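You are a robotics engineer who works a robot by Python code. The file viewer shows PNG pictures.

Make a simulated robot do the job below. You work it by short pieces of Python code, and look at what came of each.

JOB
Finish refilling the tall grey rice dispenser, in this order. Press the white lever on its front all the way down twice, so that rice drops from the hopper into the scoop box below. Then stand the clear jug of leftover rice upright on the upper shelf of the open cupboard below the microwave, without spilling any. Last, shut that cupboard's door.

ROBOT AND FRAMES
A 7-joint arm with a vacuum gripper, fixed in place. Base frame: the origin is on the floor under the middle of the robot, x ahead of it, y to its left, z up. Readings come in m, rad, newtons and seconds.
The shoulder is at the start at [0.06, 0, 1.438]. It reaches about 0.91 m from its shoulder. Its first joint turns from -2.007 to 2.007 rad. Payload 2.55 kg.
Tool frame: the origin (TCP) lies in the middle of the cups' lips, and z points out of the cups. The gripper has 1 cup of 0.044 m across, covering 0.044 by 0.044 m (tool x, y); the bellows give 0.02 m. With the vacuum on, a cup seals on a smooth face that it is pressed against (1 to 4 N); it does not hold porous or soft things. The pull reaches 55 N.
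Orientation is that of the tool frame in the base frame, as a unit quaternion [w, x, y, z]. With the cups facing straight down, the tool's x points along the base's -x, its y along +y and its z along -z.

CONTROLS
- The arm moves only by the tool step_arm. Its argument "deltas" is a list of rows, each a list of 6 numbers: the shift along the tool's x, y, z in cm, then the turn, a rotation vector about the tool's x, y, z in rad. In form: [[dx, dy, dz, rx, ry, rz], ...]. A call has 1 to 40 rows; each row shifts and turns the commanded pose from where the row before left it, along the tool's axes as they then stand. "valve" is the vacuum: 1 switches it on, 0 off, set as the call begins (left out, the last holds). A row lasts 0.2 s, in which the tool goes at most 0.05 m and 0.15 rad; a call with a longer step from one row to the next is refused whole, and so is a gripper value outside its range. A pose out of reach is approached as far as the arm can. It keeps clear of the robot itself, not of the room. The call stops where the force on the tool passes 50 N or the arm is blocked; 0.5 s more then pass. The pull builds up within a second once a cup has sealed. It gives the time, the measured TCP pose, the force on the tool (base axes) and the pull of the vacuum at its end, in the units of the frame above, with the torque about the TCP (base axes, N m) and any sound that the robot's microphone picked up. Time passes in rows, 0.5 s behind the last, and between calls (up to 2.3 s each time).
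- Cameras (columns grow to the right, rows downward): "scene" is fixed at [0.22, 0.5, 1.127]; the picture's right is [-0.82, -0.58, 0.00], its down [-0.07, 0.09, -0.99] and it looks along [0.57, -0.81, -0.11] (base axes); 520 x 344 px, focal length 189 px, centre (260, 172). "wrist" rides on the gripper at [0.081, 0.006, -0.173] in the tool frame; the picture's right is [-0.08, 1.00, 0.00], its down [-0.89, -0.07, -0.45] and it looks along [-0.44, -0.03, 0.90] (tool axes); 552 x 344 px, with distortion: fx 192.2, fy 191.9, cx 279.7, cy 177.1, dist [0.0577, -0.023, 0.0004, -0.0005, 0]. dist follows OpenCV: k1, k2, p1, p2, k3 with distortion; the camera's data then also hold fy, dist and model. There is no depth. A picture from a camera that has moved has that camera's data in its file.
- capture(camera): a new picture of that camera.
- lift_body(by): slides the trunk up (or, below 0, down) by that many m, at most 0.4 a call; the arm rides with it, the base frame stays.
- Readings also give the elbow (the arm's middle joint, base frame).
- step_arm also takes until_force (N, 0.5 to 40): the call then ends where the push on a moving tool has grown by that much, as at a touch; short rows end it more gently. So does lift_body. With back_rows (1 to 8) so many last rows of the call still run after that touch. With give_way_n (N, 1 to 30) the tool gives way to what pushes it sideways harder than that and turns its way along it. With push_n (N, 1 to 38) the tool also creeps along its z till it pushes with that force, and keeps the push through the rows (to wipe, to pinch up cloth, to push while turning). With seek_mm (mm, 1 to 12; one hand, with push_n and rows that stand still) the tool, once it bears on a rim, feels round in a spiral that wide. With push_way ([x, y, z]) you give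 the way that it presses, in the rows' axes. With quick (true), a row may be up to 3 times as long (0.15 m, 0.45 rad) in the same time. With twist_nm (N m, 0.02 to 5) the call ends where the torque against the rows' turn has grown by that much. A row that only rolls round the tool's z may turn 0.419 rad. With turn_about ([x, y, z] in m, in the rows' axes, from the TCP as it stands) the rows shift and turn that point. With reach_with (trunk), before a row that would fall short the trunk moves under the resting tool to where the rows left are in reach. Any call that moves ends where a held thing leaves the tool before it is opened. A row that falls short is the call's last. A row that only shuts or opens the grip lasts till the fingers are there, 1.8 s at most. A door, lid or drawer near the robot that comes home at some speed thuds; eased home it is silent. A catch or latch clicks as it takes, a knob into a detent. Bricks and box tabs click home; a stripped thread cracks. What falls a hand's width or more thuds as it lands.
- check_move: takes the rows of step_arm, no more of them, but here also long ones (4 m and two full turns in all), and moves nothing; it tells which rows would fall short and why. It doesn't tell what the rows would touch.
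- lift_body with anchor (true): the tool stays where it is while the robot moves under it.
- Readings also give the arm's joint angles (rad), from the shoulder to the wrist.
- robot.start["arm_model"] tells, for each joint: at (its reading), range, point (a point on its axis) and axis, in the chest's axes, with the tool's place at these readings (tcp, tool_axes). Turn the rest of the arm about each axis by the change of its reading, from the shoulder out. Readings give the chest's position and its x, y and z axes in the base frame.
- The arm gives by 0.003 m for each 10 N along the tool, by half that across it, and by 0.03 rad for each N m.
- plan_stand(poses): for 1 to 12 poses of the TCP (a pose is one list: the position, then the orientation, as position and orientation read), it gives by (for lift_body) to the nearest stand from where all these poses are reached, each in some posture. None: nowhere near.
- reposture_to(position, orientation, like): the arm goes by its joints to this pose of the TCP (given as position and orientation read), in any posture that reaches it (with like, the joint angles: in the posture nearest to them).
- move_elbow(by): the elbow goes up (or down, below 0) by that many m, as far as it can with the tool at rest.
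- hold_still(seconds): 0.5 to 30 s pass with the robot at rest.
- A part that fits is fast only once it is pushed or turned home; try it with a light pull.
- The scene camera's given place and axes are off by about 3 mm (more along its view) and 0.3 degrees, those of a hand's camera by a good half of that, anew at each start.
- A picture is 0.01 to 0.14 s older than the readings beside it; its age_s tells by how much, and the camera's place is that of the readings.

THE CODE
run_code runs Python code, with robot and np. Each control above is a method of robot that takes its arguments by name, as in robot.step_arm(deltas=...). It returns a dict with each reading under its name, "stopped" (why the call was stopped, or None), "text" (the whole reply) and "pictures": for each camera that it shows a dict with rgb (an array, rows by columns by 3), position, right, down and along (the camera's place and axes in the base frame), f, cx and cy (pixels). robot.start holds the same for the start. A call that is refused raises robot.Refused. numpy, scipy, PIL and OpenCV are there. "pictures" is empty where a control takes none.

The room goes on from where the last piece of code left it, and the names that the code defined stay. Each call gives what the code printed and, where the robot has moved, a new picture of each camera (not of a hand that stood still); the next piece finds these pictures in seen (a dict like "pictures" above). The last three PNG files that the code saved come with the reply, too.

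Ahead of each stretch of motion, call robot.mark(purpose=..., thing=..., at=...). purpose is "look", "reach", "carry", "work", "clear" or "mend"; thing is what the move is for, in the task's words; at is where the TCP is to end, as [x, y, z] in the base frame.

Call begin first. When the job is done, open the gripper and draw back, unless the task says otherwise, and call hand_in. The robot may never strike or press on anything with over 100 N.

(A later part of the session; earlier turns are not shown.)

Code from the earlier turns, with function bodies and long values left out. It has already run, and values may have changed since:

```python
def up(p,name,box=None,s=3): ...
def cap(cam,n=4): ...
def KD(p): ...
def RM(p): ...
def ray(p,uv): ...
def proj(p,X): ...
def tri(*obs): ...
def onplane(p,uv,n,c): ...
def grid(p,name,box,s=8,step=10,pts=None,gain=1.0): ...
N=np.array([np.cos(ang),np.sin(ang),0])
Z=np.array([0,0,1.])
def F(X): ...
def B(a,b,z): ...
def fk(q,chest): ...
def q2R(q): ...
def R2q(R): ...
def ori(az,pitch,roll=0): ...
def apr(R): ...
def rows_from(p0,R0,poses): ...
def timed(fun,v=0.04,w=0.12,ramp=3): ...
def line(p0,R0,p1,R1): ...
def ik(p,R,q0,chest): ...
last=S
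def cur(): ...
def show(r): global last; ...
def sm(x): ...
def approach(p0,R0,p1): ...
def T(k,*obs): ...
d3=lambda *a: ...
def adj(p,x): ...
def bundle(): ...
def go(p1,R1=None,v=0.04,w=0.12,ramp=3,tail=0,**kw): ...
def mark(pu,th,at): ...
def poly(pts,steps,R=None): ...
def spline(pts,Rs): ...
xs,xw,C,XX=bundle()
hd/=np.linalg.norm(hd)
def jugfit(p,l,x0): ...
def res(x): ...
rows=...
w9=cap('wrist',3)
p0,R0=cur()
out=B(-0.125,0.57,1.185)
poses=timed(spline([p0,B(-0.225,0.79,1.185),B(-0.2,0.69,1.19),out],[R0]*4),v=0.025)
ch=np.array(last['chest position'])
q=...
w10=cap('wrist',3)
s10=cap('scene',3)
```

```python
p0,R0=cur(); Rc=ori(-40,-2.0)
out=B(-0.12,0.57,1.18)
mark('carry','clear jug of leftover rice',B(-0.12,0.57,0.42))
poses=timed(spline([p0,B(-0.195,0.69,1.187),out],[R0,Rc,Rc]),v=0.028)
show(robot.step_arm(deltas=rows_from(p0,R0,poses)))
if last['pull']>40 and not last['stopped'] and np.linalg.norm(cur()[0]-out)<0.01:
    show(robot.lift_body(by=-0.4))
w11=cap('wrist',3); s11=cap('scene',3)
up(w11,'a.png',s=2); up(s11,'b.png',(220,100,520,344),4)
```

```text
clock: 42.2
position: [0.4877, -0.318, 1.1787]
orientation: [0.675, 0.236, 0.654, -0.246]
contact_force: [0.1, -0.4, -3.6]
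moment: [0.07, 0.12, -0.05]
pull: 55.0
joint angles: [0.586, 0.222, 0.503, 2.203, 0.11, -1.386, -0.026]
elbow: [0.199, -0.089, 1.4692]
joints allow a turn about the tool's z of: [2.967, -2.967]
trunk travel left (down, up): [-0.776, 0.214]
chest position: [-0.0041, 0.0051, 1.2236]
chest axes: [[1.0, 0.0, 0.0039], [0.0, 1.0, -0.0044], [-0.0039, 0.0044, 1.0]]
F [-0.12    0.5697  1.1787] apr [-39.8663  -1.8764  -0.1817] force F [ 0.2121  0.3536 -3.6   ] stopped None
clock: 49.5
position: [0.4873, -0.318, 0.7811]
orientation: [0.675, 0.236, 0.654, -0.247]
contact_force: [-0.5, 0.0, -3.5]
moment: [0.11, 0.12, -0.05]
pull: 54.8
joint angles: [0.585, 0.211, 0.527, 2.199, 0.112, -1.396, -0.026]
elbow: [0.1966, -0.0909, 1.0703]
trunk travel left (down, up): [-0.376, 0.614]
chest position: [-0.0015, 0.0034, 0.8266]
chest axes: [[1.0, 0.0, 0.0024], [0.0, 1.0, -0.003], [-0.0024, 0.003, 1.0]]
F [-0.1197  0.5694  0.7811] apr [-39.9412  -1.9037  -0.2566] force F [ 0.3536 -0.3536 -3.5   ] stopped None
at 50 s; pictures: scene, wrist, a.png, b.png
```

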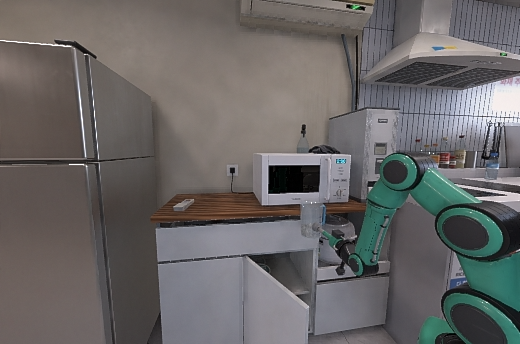

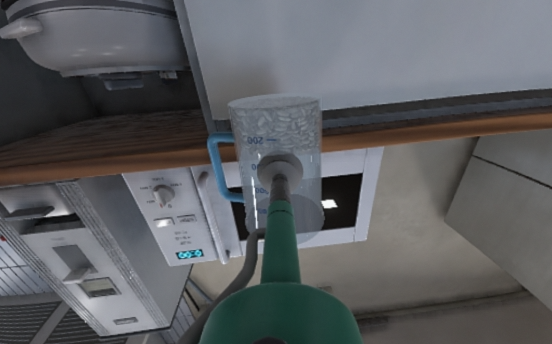

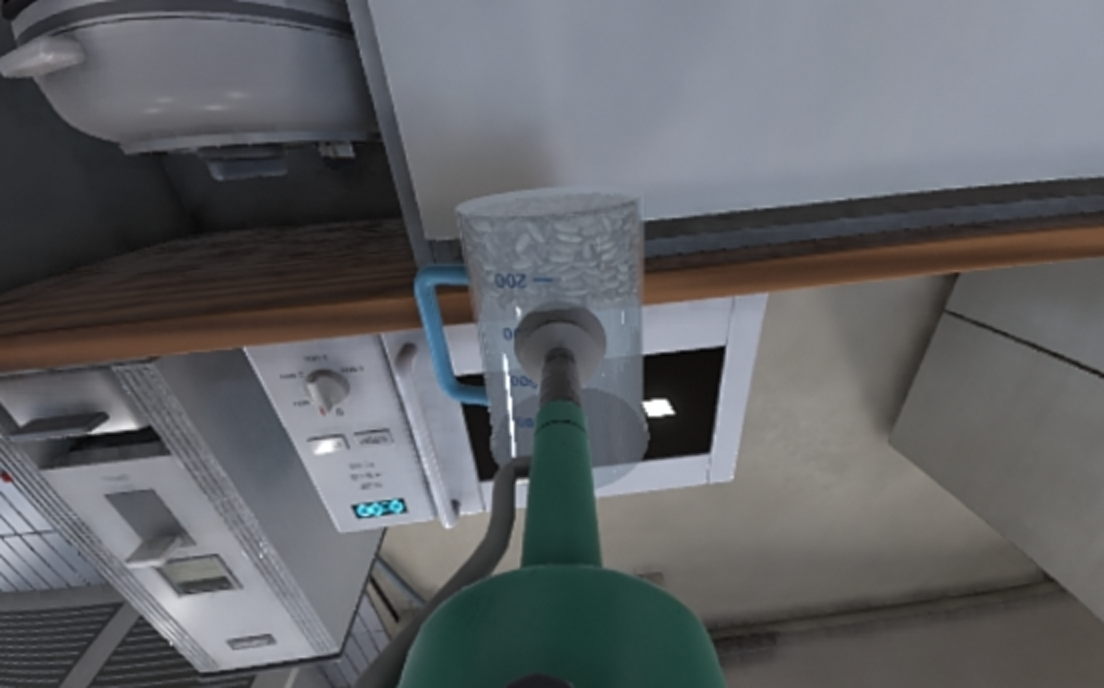

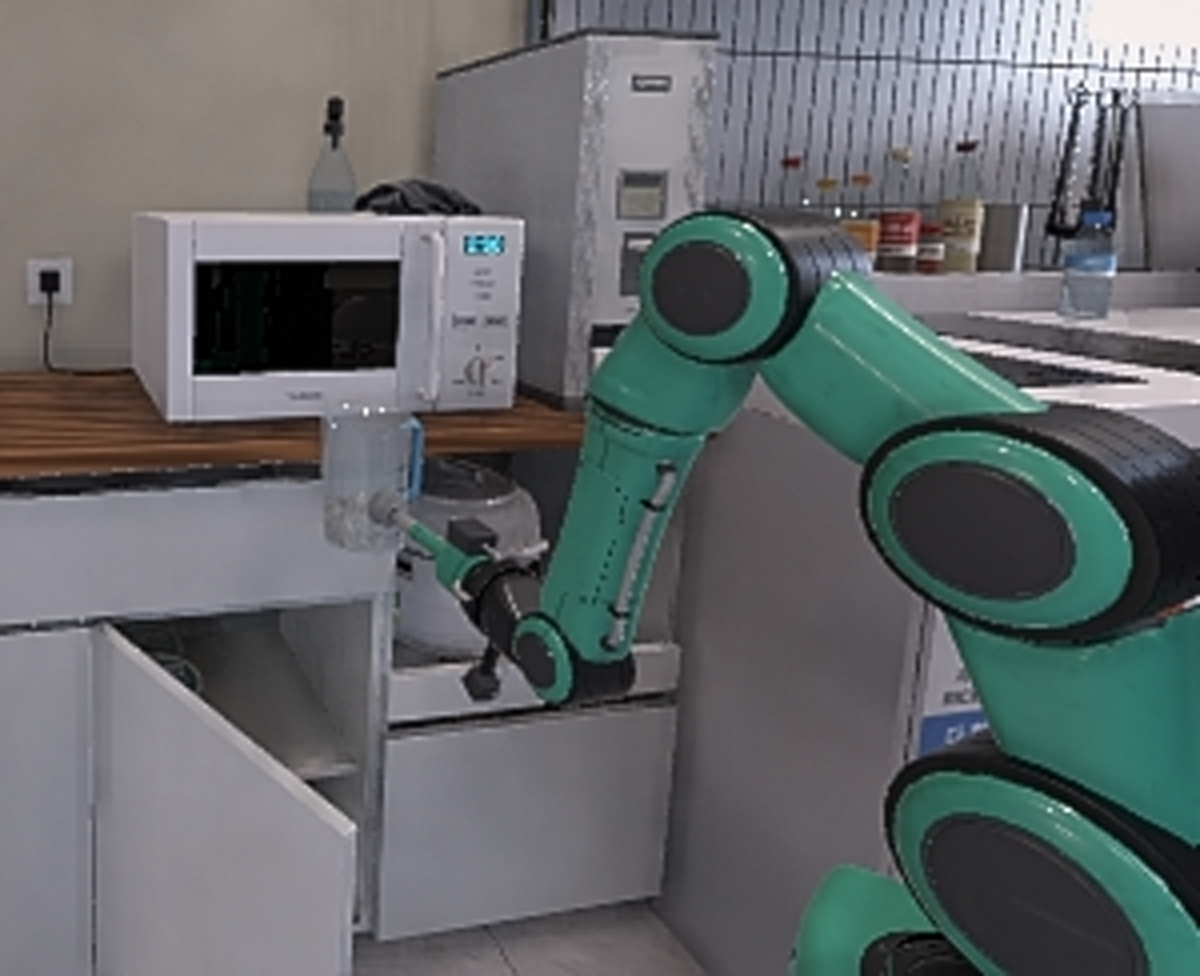

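```python
show(robot.lift_body(by=-0.355))
w12=cap('wrist',4); s12=cap('scene',3)
grid(w12,'a.png',(100,0,552,280),s=3,step=20,gain=1.3); up(s12,'b.png',(220,180,520,344),4)
```

```text
clock: 57.7
position: [0.4887, -0.3196, 0.4271]
orientation: [0.675, 0.237, 0.654, -0.247]
contact_force: [-0.3, 0.1, -3.6]
moment: [0.15, 0.11, -0.04]
pull: 55.2
joint angles: [0.583, 0.202, 0.545, 2.192, 0.113, -1.4, -0.026]
elbow: [0.1983, -0.0904, 0.7216]
trunk travel left (down, up): [-0.021, 0.969]
chest position: [-0.001, 0.0006, 0.4737]
chest axes: [[1.0, 0.0, 0.001], [0.0, 1.0, -0.0017], [-0.001, 0.0017, 1.0]]
F [-0.1196  0.5716  0.4271] apr [-40.0187  -1.8757  -0.1791] force F [ 0.1414 -0.2828 -3.6   ] stopped None
at 58 s; pictures: scene, wrist, a.png, b.png
```

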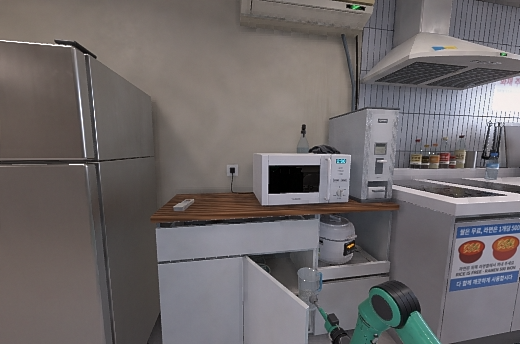

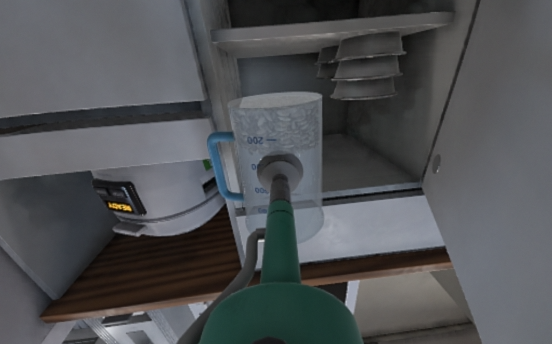

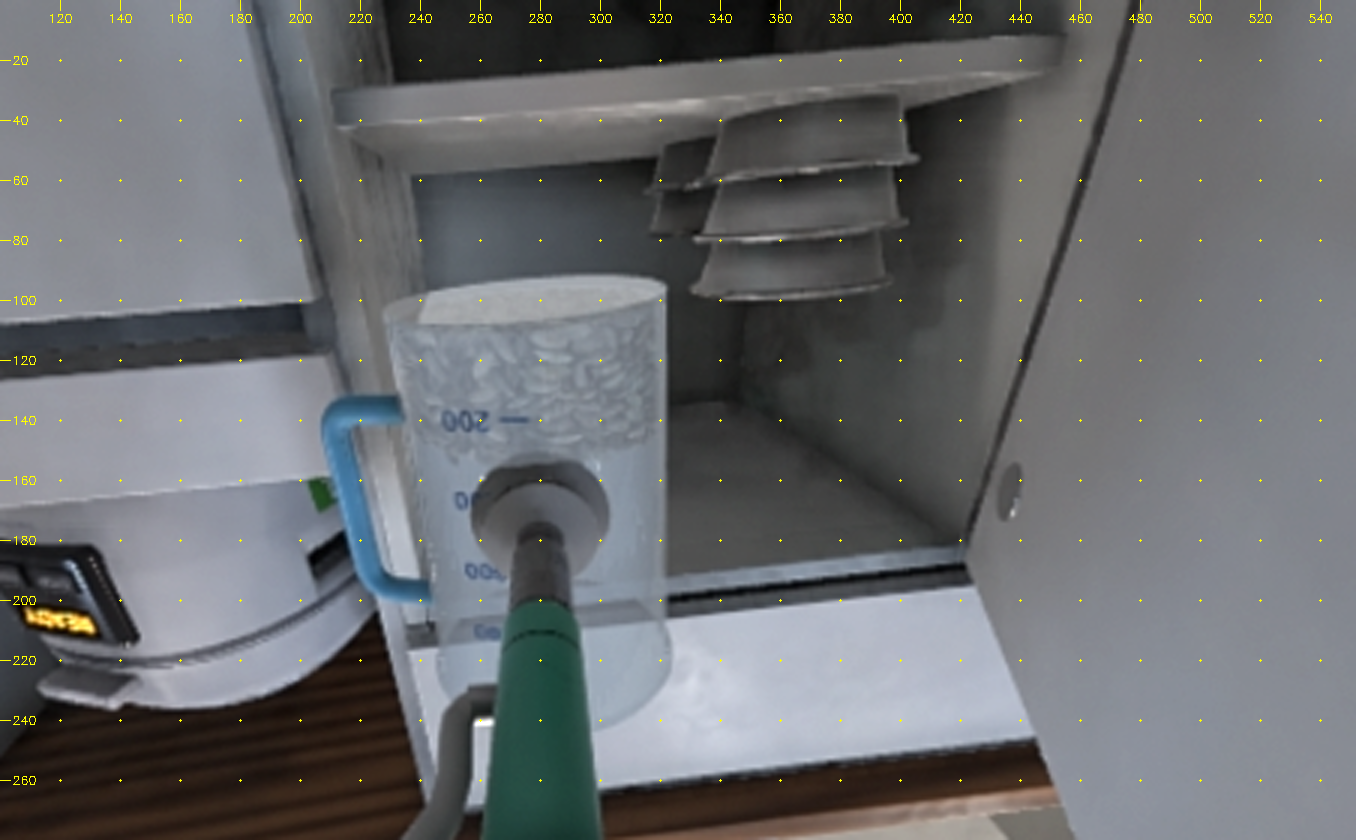

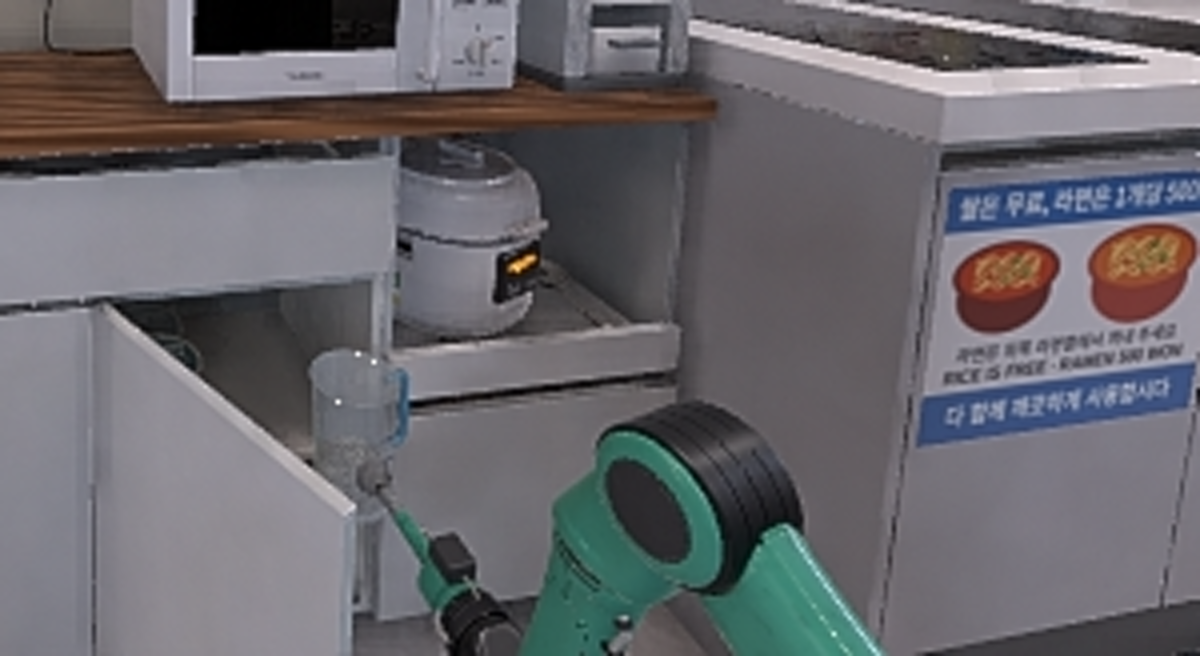

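```python
c12=adj(w12,xw)
T('shelfFR',(c12,(212,42.3)),(C['s0'],(309.3,290.7)),(C['w1'],(204,157.5)))
T('shelfFL',(c12,(452,23)),(C['w1'],(258,195.5)))
T('shelfBR',(c12,(237.5,58.5)),(C['s0'],(290,257.5)))
T('bowltop',(c12,(364,95.5)),(C['s0'],(260,269.5)),(C['w1'],(233.5,205)))
for b in(0.84,0.86,0.88): print(b,F(onplane(c12,(330.3,97),N,b)),F(onplane(c12,(397,94),N,b)))
print('rear bowl',F(onplane(c12,(315.5,63),N,1.0)))
print('opening top',F(onplane(c12,(330,192),N,0.74)),F(onplane(c12,(330,205),N,0.72)),'R edge',F(onplane(c12,(206,40),N,0.74)))
print('hinge line',F(onplane(c12,(477,2),N,0.735)),F(onplane(c12,(422,180),N,0.735)))
for uv in[(424,196),(445,246),(457,279)]: print('door top inner',F(onplane(c12,uv,Z,0.578)))
for uv in[(273.3,138),(278.3,139),(262.5,189),(256.5,218)]: print('door w1',F(onplane(C['w1'],uv,Z,0.578)))
p0,R0=cur()
for uv in[(207,145),(324,220),(322,97),(228,104)]: print('jug',R0.T@(onplane(c12,uv,R0[:,2],(p0@R0[:,2])+(0.058 if uv[0]<210 else 0.04))-p0))
```

```text
shelfFR [-0.051   0.768   0.2986] [0.0041, 0.0036, 0.0057]
shelfFL [-0.4275  0.7723  0.2955] [0.0012, 0.0012]
shelfBR [-0.049   1.1259  0.2971] [0.001, 0.001]
bowltop [-0.3321  0.8497  0.4045] [0.005, 0.0067, 0.0029]
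0.84 [-0.2576  0.84    0.3959] [-0.4039  0.84    0.4036]
0.86 [-0.2642  0.86    0.3984] [-0.4173  0.86    0.4065]
0.88 [-0.2709  0.88    0.4009] [-0.4306  0.88    0.4094]
rear bowl [-0.265   1.      0.3282]
opening top [-0.2343  0.74    0.5712] [-0.2286  0.72    0.5898] R edge [-0.045  0.74   0.297]
hinge line [-0.4241  0.735   0.2775] [-0.4256  0.735   0.5626]
door top inner [-0.4083  0.7013  0.578 ]
door top inner [-0.3487  0.5848  0.578 ]
door top inner [-0.3227  0.5379  0.578 ]
door w1 [-0.2316  0.3747  0.578 ]
door w1 [-0.2482  0.3655  0.578 ]
door w1 [-0.3374  0.5741  0.578 ]
door w1 [-0.412   0.7128  0.578 ]
jug [ 0.0171 -0.0846  0.058 ]
jug [-0.0942  0.0559  0.04  ]
jug [0.0621 0.0496 0.04  ]
jug [ 0.0627 -0.0455  0.04  ]
at 58 s; pictures: none, as the robot has not moved
```

```python
p0,R0=cur(); Rc=ori(-40,-1.95)
hov=B(-0.167,0.835,0.372)
mark('carry','clear jug of leftover rice',B(-0.167,0.835,0.357))
poses=timed(spline([p0,B(-0.158,0.65,0.405),B(-0.166,0.76,0.385),hov],[R0,Rc,Rc,Rc]),v=0.022)
rows=rows_from(p0,R0,poses)
t=robot.check_move(deltas=rows_from(p0,R0,poses+[(hov-0.025*Z,Rc)]))['text'];print(t)
if 'every row' in t:
    show(robot.step_arm(deltas=rows))
    w13=cap('wrist',4)
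    grid(w13,'a.png',(130,40,500,280),s=4,step=20,gain=1.3)
```

```text
every row is in reach
clock: 62.1
position: [0.7069, -0.472, 0.3712]
orientation: [0.678, 0.236, 0.652, -0.245]
contact_force: [-1.1, 0.4, -3.9]
moment: [0.09, 0.11, -0.03]
pull: 54.9
joint angles: [0.595, 0.997, 0.262, 1.159, 0.129, -0.89, -0.084]
elbow: [0.3004, -0.1636, 0.5724]
joints allow a turn about the tool's z of: [2.967, -2.793]
trunk travel left (down, up): [-0.027, 0.963]
chest position: [0.0005, 0.0007, 0.4753]
chest axes: [[1.0, 0.0, -0.0002], [0.0, 1.0, -0.0007], [0.0002, 0.0007, 1.0]]
F [-0.1661  0.8336  0.3712] apr [-39.7661  -2.2287   0.0307] force F [ 0.495  -1.0607 -3.9   ] stopped None
at 62 s; pictures: scene, wrist, a.png
```

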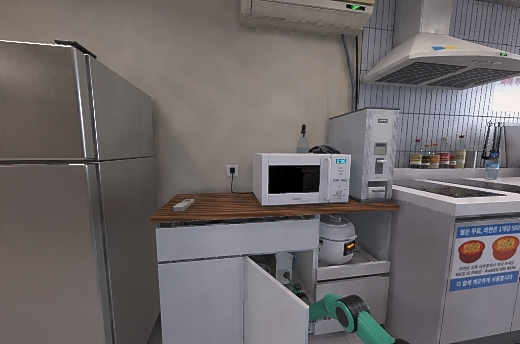

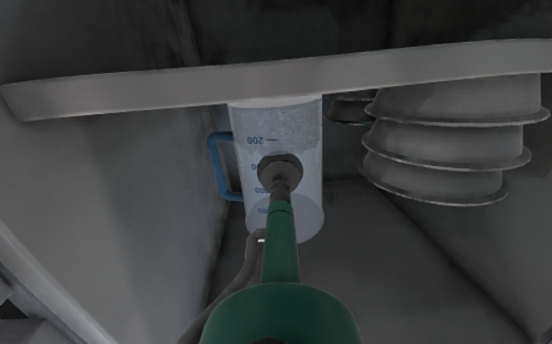

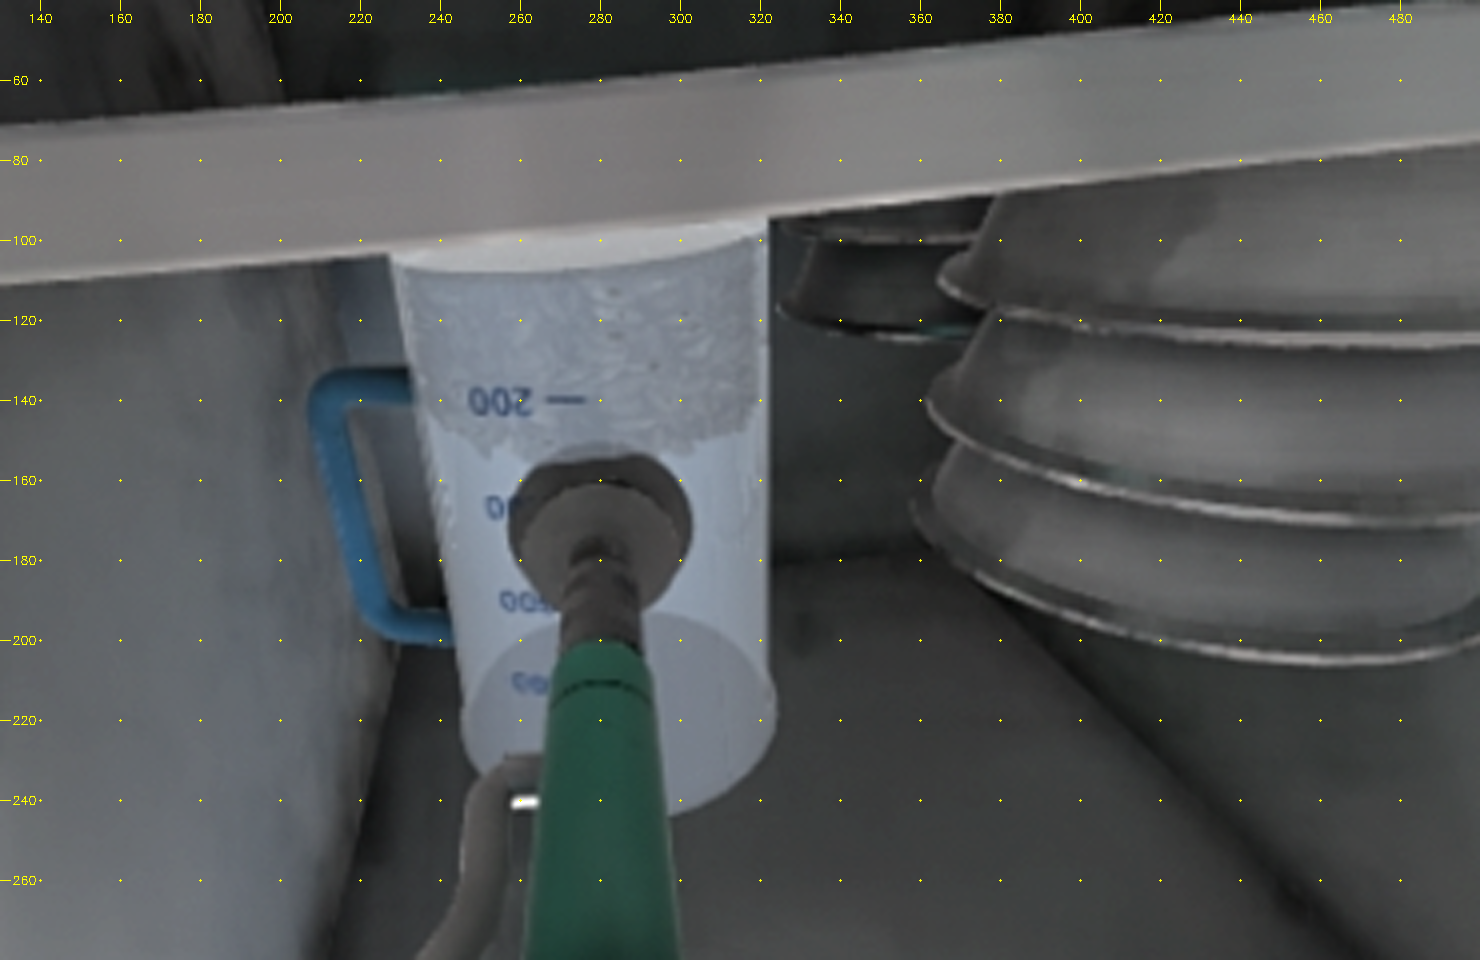

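```python
print('shelf top',F(onplane(adj(w13,xw),(280,98.5),N,0.77)))
p0,R0=cur()
show(robot.step_arm(deltas=poly([p0-0.008*Z,p0-0.022*Z],[0.004,0.0015]),until_force=3.5))
w14=cap('wrist',3)
grid(w14,'a.png',(180,80,400,260),s=5,step=20,gain=1.3)
```

```text
shelf top [-0.1692  0.77    0.2984]
clock: 64.2
position: [0.7079, -0.4691, 0.3604]
orientation: [0.682, 0.235, 0.647, -0.248]
contact_force: [0.2, 0.3, -1.0]
moment: [-0.06, -0.05, -0.08]
pull: 55.2
joint angles: [0.593, 1.035, 0.267, 1.131, 0.129, -0.918, -0.084]
elbow: [0.3057, -0.1641, 0.5623]
joints allow a turn about the tool's z of: [2.967, -2.793]
trunk travel left (down, up): [-0.027, 0.963]
chest position: [0.0004, 0.0007, 0.4753]
chest axes: [[1.0, 0.0, -0.0001], [0.0, 1.0, -0.0008], [0.0001, 0.0008, 1.0]]
stopped in row 8: the force on the tool changed by as much as was asked; the commanded pose now lies on the row's line, as far along as the tool got
F [-0.1689  0.8323  0.3604] apr [-39.9449  -3.0249  -0.0213] force F [-0.3536 -0.0707 -1.    ] stopped stopped in row 8: the force on the tool changed by as much as was asked; the commanded pose now lies on the row's line, as far along as the tool got
at 64 s; pictures: scene, wrist, a.png
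```

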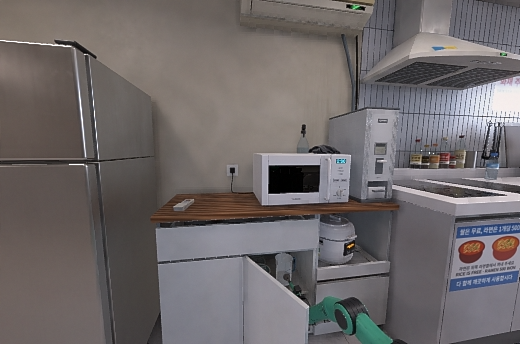

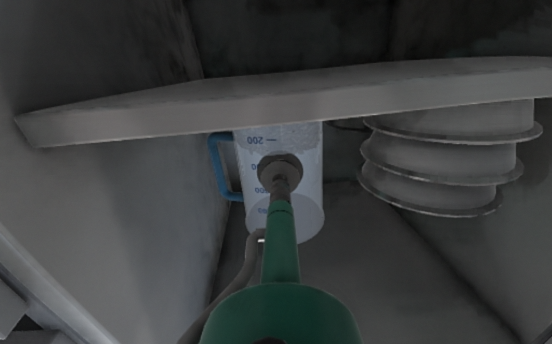

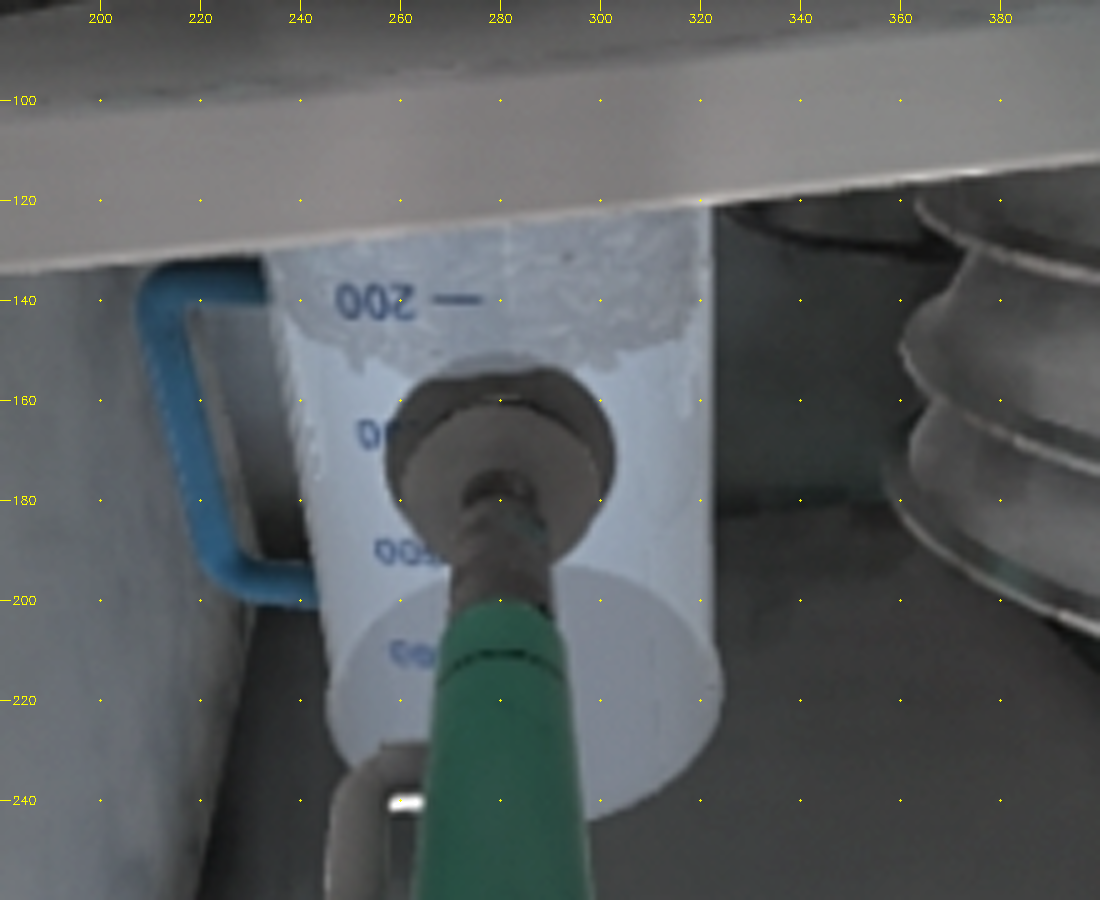

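```python
p0,R0=cur()
P1=B(-0.155,0.68,0.385)
mark('clear','clear jug of leftover rice',P1)
poses=timed(spline([p0,p0-0.03*hd,P1],[R0,R0,ori(-41,0)]),v=0.03,ramp=4)
show(robot.step_arm(deltas=[[0.]*6]*4+rows_from(p0,R0,poses),valve=0))
w15=cap('wrist',4); s15=cap('scene',4)
grid(w15,'a.png',(130,0,500,240),s=4,step=20,gain=1.3); grid(s15,'b.png',(230,235,340,344),s=9,gain=1.4)
```

```text
clock: 67.6
position: [0.5904, -0.3733, 0.3856]
orientation: [0.657, 0.25, 0.668, -0.244]
contact_force: [0.0, -0.4, -0.5]
moment: [0.02, 0.04, -0.03]
pull: 0.2
joint angles: [0.539, 0.494, 0.49, 1.77, 0.19, -1.173, -0.068]
elbow: [0.2542, -0.1163, 0.6707]
joints allow a turn about the tool's z of: [2.967, -2.793]
trunk travel left (down, up): [-0.027, 0.963]
chest position: [0.0007, 0.0004, 0.4753]
chest axes: [[1.0, 0.0, -0.0007], [0.0, 1.0, -0.0002], [0.0007, 0.0002, 1.0]]
F [-0.1535  0.6814  0.3856] apr [-40.8927   1.0051   0.1442] force F [ 0.2828  0.2828 -0.5   ] stopped None
at 68 s; pictures: scene, wrist, a.png, b.png
```

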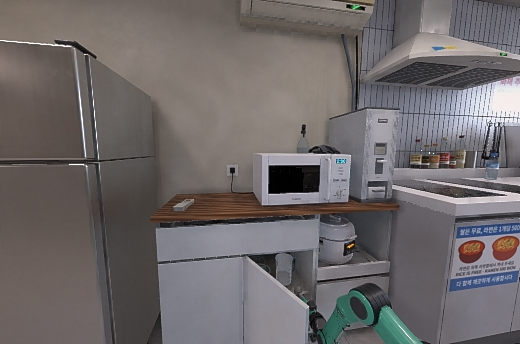

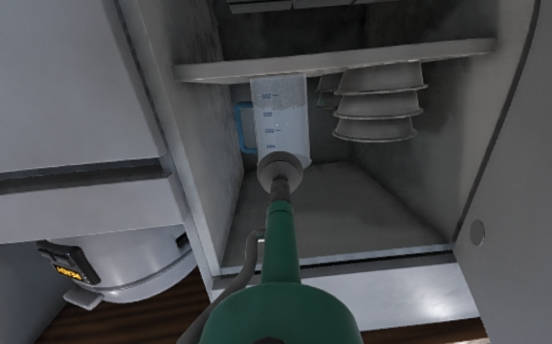

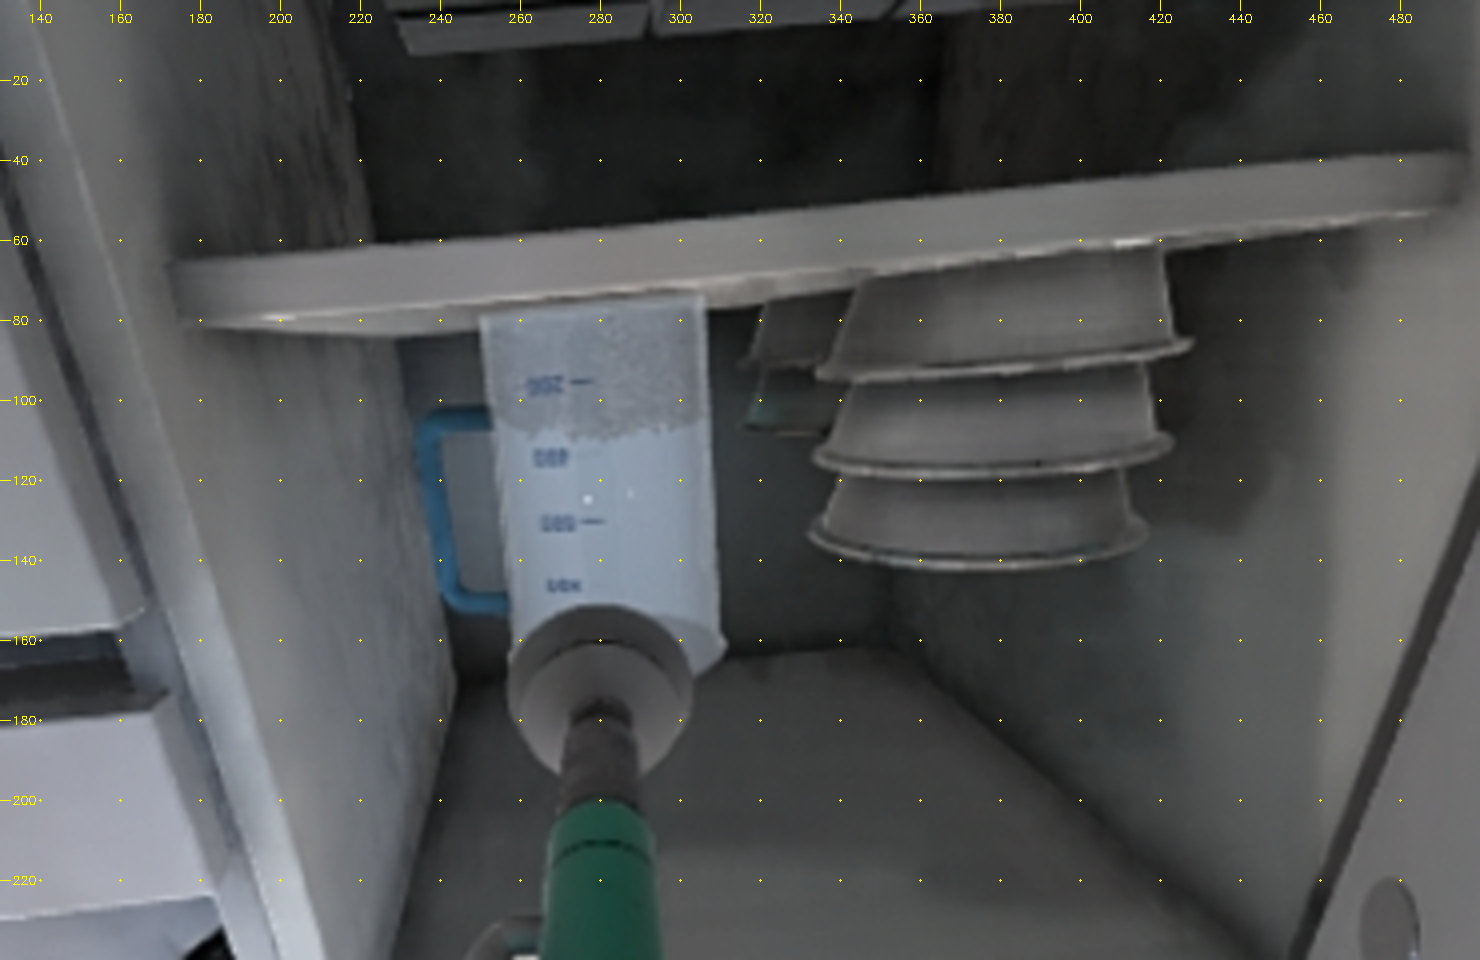

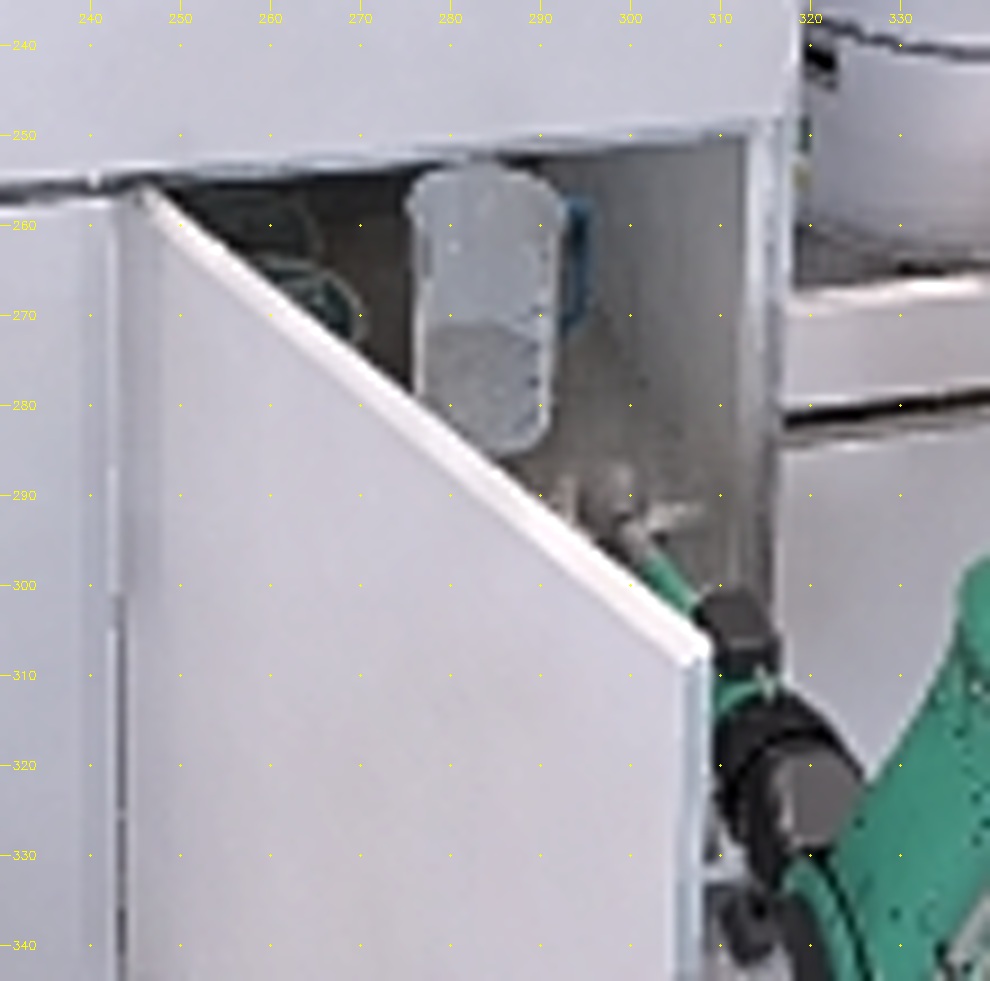

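```python
H=np.array([-0.436,0.73]); PH0=61.6
def dvec(ph): ph=np.radians(ph); return np.array([np.cos(ph),-np.sin(ph)]),np.array([-np.sin(ph),-np.cos(ph)])
def ddoor(X,ph):
    f=F(X);d,n=dvec(ph);l=np.array([(f[:2]-H)@d,(f[:2]-H)@n,f[2]])
    return np.linalg.norm(l-np.clip(l,[0,-0.01,0.05],[0.412,0.01,0.582]))
def spheres(q,ch):
    p,R,J=fk(q,ch); L=[('cup',p-0.005*R[:,2],0.023)]
    L+=[('stem',p-t*R[:,2],0.012) for t in(0.03,0.05,0.07,0.09)]+[('hose',p+R@[0,-0.025,-t],0.015) for t in(0.09,0.12)]
    L+=[('body',p-t*R[:,2],0.045) for t in(0.15,0.18,0.21)]+[('cam',p+R@[0.085,0.006,-0.18],0.032),('wrist',J[5],0.065)]
    L+=[('fore',J[5]+(J[4]-J[5])*t,0.055) for t in(0.33,0.66,1)]+[('elbow',J[3],0.075),('j3',J[2],0.085)]
    return L
def pushpose(ph,gap,R,rad=0.33,z=0.51):
    d,n=dvec(ph); n3=B(n[0],n[1],0); off=0.022*np.sqrt(max(0,1-(n3@R[:,2])**2))
    x=H+rad*d+(0.01+off+gap)*n; return B(x[0],x[1],z)
def Rdoor(ph): k=ph/PH0; return ori(-45-7*k,4+14*k)
p0,R0=cur(); Rd=Rdoor(PH0); pd=pushpose(PH0,0.022,Rd); print(F(pd))
way=[p0,B(-0.16,0.61,0.53),B(-0.215,0.54,0.655),B(-0.30,0.47,0.645),B(-0.335,0.425,0.575),pd]
Rs=[R0,ori(-42,12),ori(-45,22),ori(-50,22),ori(-52,19),Rd]
posesA=timed(spline(way,Rs),v=0.032,w=0.1)
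posesB=[(pushpose(ph,0,Rdoor(ph)),Rdoor(ph)) for ph in np.linspace(PH0,0,12)]
q=np.array(last['joint angles']);ch=np.array(last['chest position'])
for (p,R),ph in zip(posesA+posesB,[PH0]*len(posesA)+list(np.linspace(PH0,0,12))):
    q,e=ik(p,R,q,ch); cl=sorted((round(ddoor(X,ph)-r,3),n) for n,X,r in spheres(q,ch))
    print(F(p).round(3),q.round(2),round(e,3),[(float(a),b) for a,b in cl if b not in('stem',)][:2])
print(robot.check_move(deltas=rows_from(p0,R0,posesA+posesB))['text'])
```

```text
[-0.3233  0.4158  0.51  ]
[-0.154  0.678  0.393] [ 0.54  0.46  0.49  1.8   0.19 -1.15 -0.07] 0.0 [(0.038, 'wrist'), (0.049, 'fore')]
[-0.154  0.671  0.407] [ 0.53  0.4   0.47  1.84  0.21 -1.11 -0.08] 0.0 [(0.035, 'wrist'), (0.049, 'fore')]
[-0.154  0.661  0.428] [ 0.52  0.32  0.45  1.91  0.23 -1.04 -0.1 ] 0.0 [(0.032, 'wrist'), (0.05, 'fore')]
[-0.155  0.648  0.456] [ 0.51  0.2   0.41  1.98  0.27 -0.93 -0.14] 0.0 [(0.028, 'wrist'), (0.053, 'fore')]
[-0.157  0.634  0.484] [ 0.49  0.1   0.36  2.04  0.33 -0.81 -0.2 ] 0.0 [(0.026, 'wrist'), (0.057, 'body')]
[-0.159  0.62   0.512] [ 0.47  0.01  0.3   2.09  0.42 -0.68 -0.28] 0.0 [(0.025, 'wrist'), (0.049, 'body')]
[-0.161  0.605  0.539] [ 0.44 -0.06  0.23  2.12  0.56 -0.56 -0.42] 0.0 [(0.026, 'wrist'), (0.04, 'body')]
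[-0.166  0.593  0.567] [ 0.41 -0.1   0.15  2.13  0.8  -0.47 -0.65] 0.001 [(0.037, 'wrist'), (0.039, 'body')]
[-0.174  0.582  0.595] [ 0.36 -0.11  0.04  2.13  1.12 -0.42 -0.97] 0.001 [(0.026, 'cam'), (0.051, 'body')]
[-0.185  0.57   0.622] [ 0.31 -0.11 -0.04  2.11  1.48 -0.43 -1.32] 0.001 [(0.015, 'cam'), (0.066, 'body')]
[-0.199  0.556  0.646] [ 0.24 -0.11 -0.1   2.06  1.78 -0.51 -1.61] 0.001 [(0.023, 'cam'), (0.08, 'body')]
[-0.22   0.535  0.655] [ 0.14 -0.11 -0.13  2.03  1.91 -0.64 -1.71] 0.0 [(0.038, 'cam'), (0.086, 'body')]
[-0.244  0.516  0.654] [ 0.02 -0.09 -0.13  2.02  1.89 -0.77 -1.64] 0.0 [(0.044, 'cam'), (0.069, 'cup')]
[-0.269  0.497  0.651] [-0.09 -0.06 -0.12  1.99  1.87 -0.89 -1.57] 0.0 [(0.052, 'cup'), (0.062, 'cam')]
[-0.293  0.477  0.647] [-0.19 -0.02 -0.12  1.96  1.87 -1.01 -1.51] 0.0 [(0.044, 'cup'), (0.084, 'hose')]
[-0.312  0.457  0.635] [-0.29  0.01 -0.1   1.96  1.84 -1.1  -1.42] 0.0 [(0.034, 'cup'), (0.079, 'hose')]
[-0.326  0.44   0.613] [-0.36  0.03 -0.07  1.99  1.81 -1.16 -1.3 ] 0.0 [(0.023, 'cup'), (0.07, 'hose')]
[-0.334  0.428  0.585] [-0.41  0.06 -0.03  2.02  1.77 -1.19 -1.18] 0.0 [(0.024, 'cup'), (0.065, 'hose')]
[-0.334  0.421  0.555] [-0.43  0.07  0.01  2.06  1.73 -1.2  -1.06] 0.0 [(0.027, 'cup'), (0.062, 'hose')]
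[-0.33   0.417  0.532] [-0.44  0.08  0.04  2.1   1.7  -1.2  -0.97] 0.0 [(0.026, 'cup'), (0.06, 'hose')]
[-0.326  0.416  0.517] [-0.44  0.09  0.07  2.13  1.67 -1.2  -0.92] 0.0 [(0.022, 'cup'), (0.057, 'hose')]
[-0.323  0.416  0.51 ] [-0.44  0.09  0.08  2.14  1.66 -1.2  -0.89] 0.0 [(0.02, 'cup'), (0.055, 'hose')]
[-0.304  0.426  0.51 ] [-0.38  0.05  0.08  2.19  1.62 -1.16 -0.88] 0.0 [(-0.002, 'cup'), (0.033, 'hose')]
[-0.274  0.441  0.51 ] [-0.3  -0.02  0.1   2.27  1.52 -1.1  -0.83] 0.0 [(-0.003, 'cup'), (0.039, 'hose')]
[-0.246  0.459  0.51 ] [-0.2  -0.07  0.12  2.33  1.4  -1.04 -0.78] 0.0 [(-0.004, 'cup'), (0.045, 'hose')]
[-0.219  0.48   0.51 ] [-0.07 -0.1   0.13  2.37  1.26 -0.98 -0.72] 0.0 [(-0.005, 'cup'), (0.051, 'hose')]
[-0.195  0.503  0.51 ] [ 0.06 -0.11  0.16  2.38  1.09 -0.91 -0.64] 0.0 [(-0.006, 'cup'), (0.056, 'hose')]
[-0.173  0.529  0.51 ] [ 0.19 -0.09  0.18  2.36  0.92 -0.86 -0.55] 0.0 [(-0.007, 'cup'), (0.061, 'hose')]
[-0.154  0.557  0.51 ] [ 0.31 -0.05  0.2   2.32  0.74 -0.83 -0.45] 0.0 [(-0.009, 'cup'), (0.065, 'hose')]
[-0.138  0.587  0.51 ] [ 0.41  0.    0.21  2.25  0.58 -0.81 -0.36] 0.0 [(-0.01, 'cup'), (0.068, 'hose')]
[-0.125  0.619  0.51 ] [ 0.49  0.08  0.22  2.17  0.45 -0.8  -0.28] 0.0 [(-0.012, 'cup'), (0.071, 'hose')]
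[-0.115  0.652  0.51 ] [ 0.56  0.16  0.22  2.07  0.35 -0.8  -0.22] 0.0 [(-0.014, 'cup'), (0.073, 'hose')]
[-0.109  0.685  0.51 ] [ 0.6   0.26  0.21  1.96  0.28 -0.78 -0.18] 0.0 [(-0.015, 'cup'), (0.075, 'hose')]
[-0.106  0.718  0.51 ] [ 0.63  0.35  0.19  1.85  0.23 -0.77 -0.15] 0.0 [(-0.016, 'cup'), (0.076, 'hose')]
every row is in reach
at 68 s; pictures: scene, wrist
```

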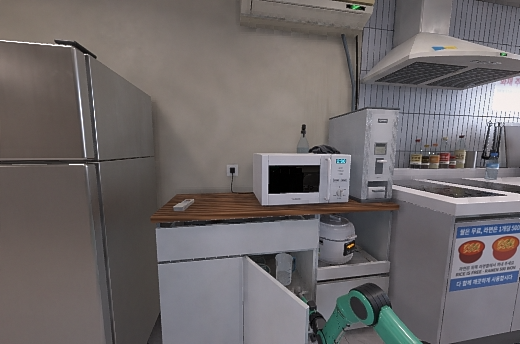

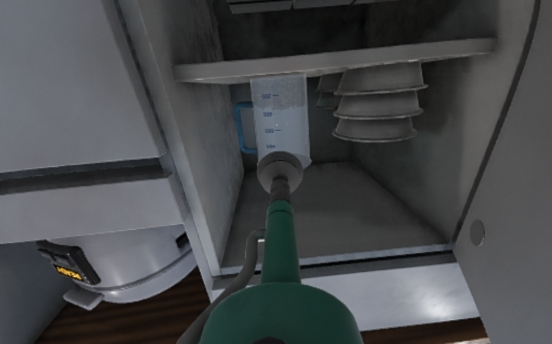

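```python
way=[p0,B(-0.14,0.62,0.56),B(-0.205,0.55,0.685),B(-0.305,0.47,0.66),B(-0.342,0.425,0.58),pd]
Rs=[R0,ori(-42,8),ori(-46,16),ori(-50,18),ori(-52,18),Rd]
posesA=timed(spline(way,Rs),v=0.032,w=0.1)
q=np.array(last['joint angles']); m=[]
for p,R in posesA:
    qo=q;q,e=ik(p,R,q,ch); m.append((*min((round(float(ddoor(X,PH0)-r),3),n) for n,X,r in spheres(q,ch)),round(float(e),3),round(float(abs(q-qo).max()),2),round(float(q[5]),2)))
print(m)
rows=rows_from(p0,R0,posesA); t=robot.check_move(deltas=rows)['text'];print(t)
if 'every row' in t and min(x[0] for x in m)>=0.019:
    mark('reach',"cupboard's door",pd)
    show(robot.step_arm(deltas=rows))
    w16=cap('wrist',3); s16=cap('scene',3)
    up(w16,'a.png',s=2); grid(s16,'b.png',(230,235,380,344),s=8,gain=1.4)
```

```text
[(0.04, 'wrist', 0.0, 0.03, -1.16), (0.041, 'wrist', 0.0, 0.05, -1.12), (0.041, 'wrist', 0.0, 0.08, -1.06), (0.042, 'wrist', 0.0, 0.1, -0.97), (0.042, 'wrist', 0.0, 0.1, -0.87), (0.042, 'wrist', 0.0, 0.11, -0.77), (0.042, 'wrist', 0.0, 0.11, -0.66), (0.047, 'wrist', 0.0, 0.13, -0.54), (0.058, 'wrist', 0.001, 0.23, -0.46), (0.043, 'cam', 0.001, 0.32, -0.41), (0.033, 'cam', 0.001, 0.35, -0.43), (0.037, 'cam', 0.001, 0.28, -0.51), (0.044, 'cam', 0.0, 0.13, -0.64), (0.046, 'cam', 0.0, 0.13, -0.77), (0.058, 'cam', 0.0, 0.11, -0.88), (0.066, 'cup', 0.0, 0.11, -0.99), (0.055, 'cup', 0.0, 0.1, -1.09), (0.041, 'cup', 0.0, 0.08, -1.15), (0.032, 'cup', 0.0, 0.09, -1.19), (0.032, 'cup', 0.0, 0.1, -1.22), (0.032, 'cup', 0.0, 0.1, -1.22), (0.028, 'cup', 0.0, 0.08, -1.21), (0.023, 'cup', 0.0, 0.05, -1.2), (0.02, 'cup', 0.0, 0.03, -1.2)]
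every row is in reach
clock: 72.7
position: [0.5241, -0.0642, 0.51]
orientation: [0.529, 0.354, 0.726, -0.26]
contact_force: [-0.2, 0.7, -0.6]
moment: [-0.02, 0.0, -0.03]
pull: 0.2
joint angles: [-0.431, 0.072, 0.119, 2.112, 1.662, -1.197, -0.894]
elbow: [0.1286, 0.0296, 0.7792]
joints allow a turn about the tool's z of: [3.84, -2.094]
trunk travel left (down, up): [-0.027, 0.963]
chest position: [0.0005, 0.0009, 0.4754]
chest axes: [[1.0, 0.0, -0.0003], [0.0, 1.0, -0.0014], [0.0003, 0.0014, 1.0]]
F [-0.3252  0.416   0.51  ] apr [-52.1678  17.7583  -0.1798] force F [-0.3536 -0.6364 -0.6   ] stopped None
at 73 s; pictures: scene, wrist, a.png, b.png
```

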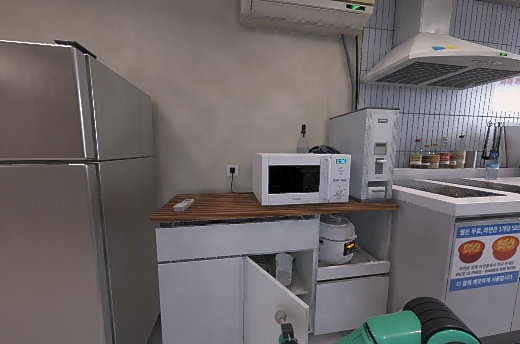

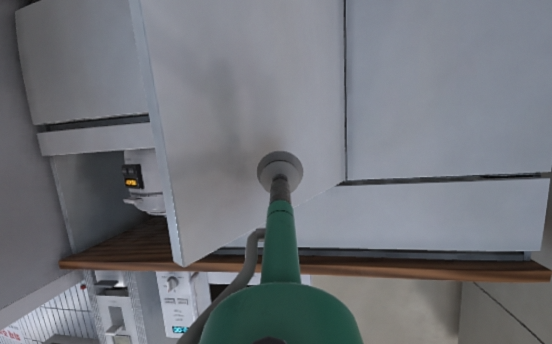

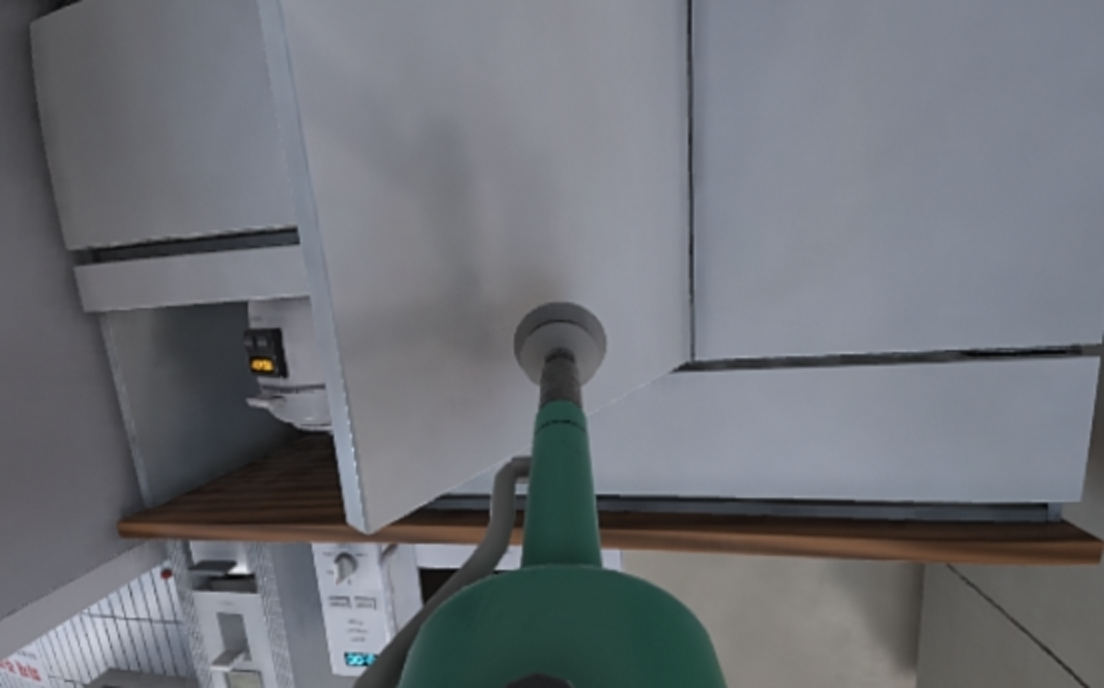

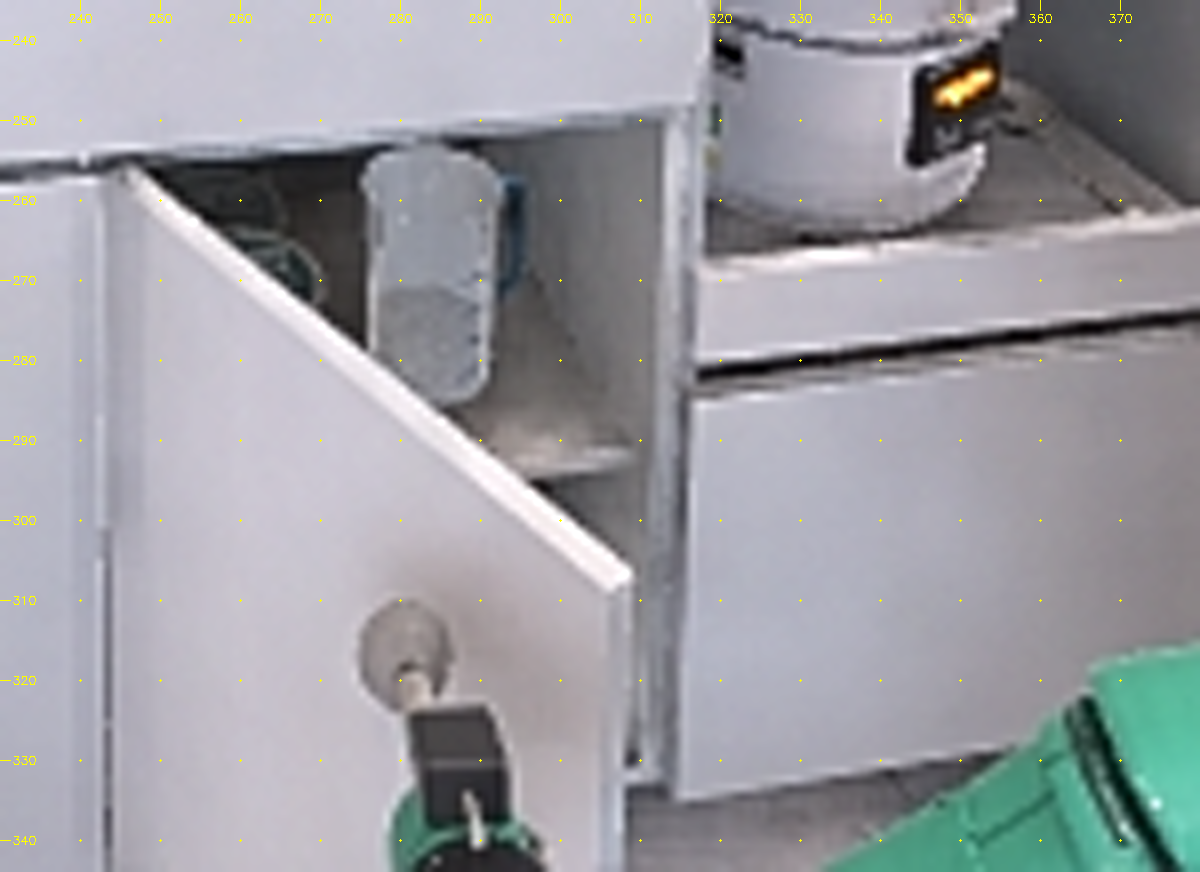

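```python
p0,R0=cur()
sp=np.array([1.2,1.5,1.5,1.8,2.4]+[3.0]*13+[2.7,2.4,2.0,1.7,1.4,1.1,0.9]); st=PH0+3.8
phs=st-np.cumsum(sp)/sp.sum()*(st-6)
poses=[(pushpose(ph,0,Rdoor(min(ph,PH0))),Rdoor(min(ph,PH0))) for ph in phs]
mark('work',"cupboard's door",pushpose(0,0,Rdoor(0)))
show(robot.step_arm(deltas=rows_from(p0,R0,poses)))
w17=cap('wrist',3); s17=cap('scene',3)
up(w17,'a.png',s=2); grid(s17,'b.png',(230,235,380,344),s=8,gain=1.4)
```

```text
clock: 78.1
position: [0.5592, -0.4058, 0.5082]
orientation: [0.618, 0.288, 0.683, -0.262]
contact_force: [0.3, 0.0, 0.2]
moment: [0.04, 0.03, 0.0]
pull: 0.1
joint angles: [0.597, 0.204, 0.295, 1.916, 0.297, -0.766, -0.197]
elbow: [0.1751, -0.0762, 0.7521]
joints allow a turn about the tool's z of: [3.142, -2.793]
trunk travel left (down, up): [-0.027, 0.963]
chest position: [0.0006, 0.0004, 0.4753]
chest axes: [[1.0, 0.0, -0.0005], [0.0, 1.0, -0.0002], [0.0005, 0.0002, 1.0]]
F [-0.1085  0.6824  0.5082] apr [-45.8381   5.6738  -0.1108] force F [-0.2121  0.2121  0.2   ] stopped None
at 78 s; pictures: scene, wrist, a.png, b.png
```

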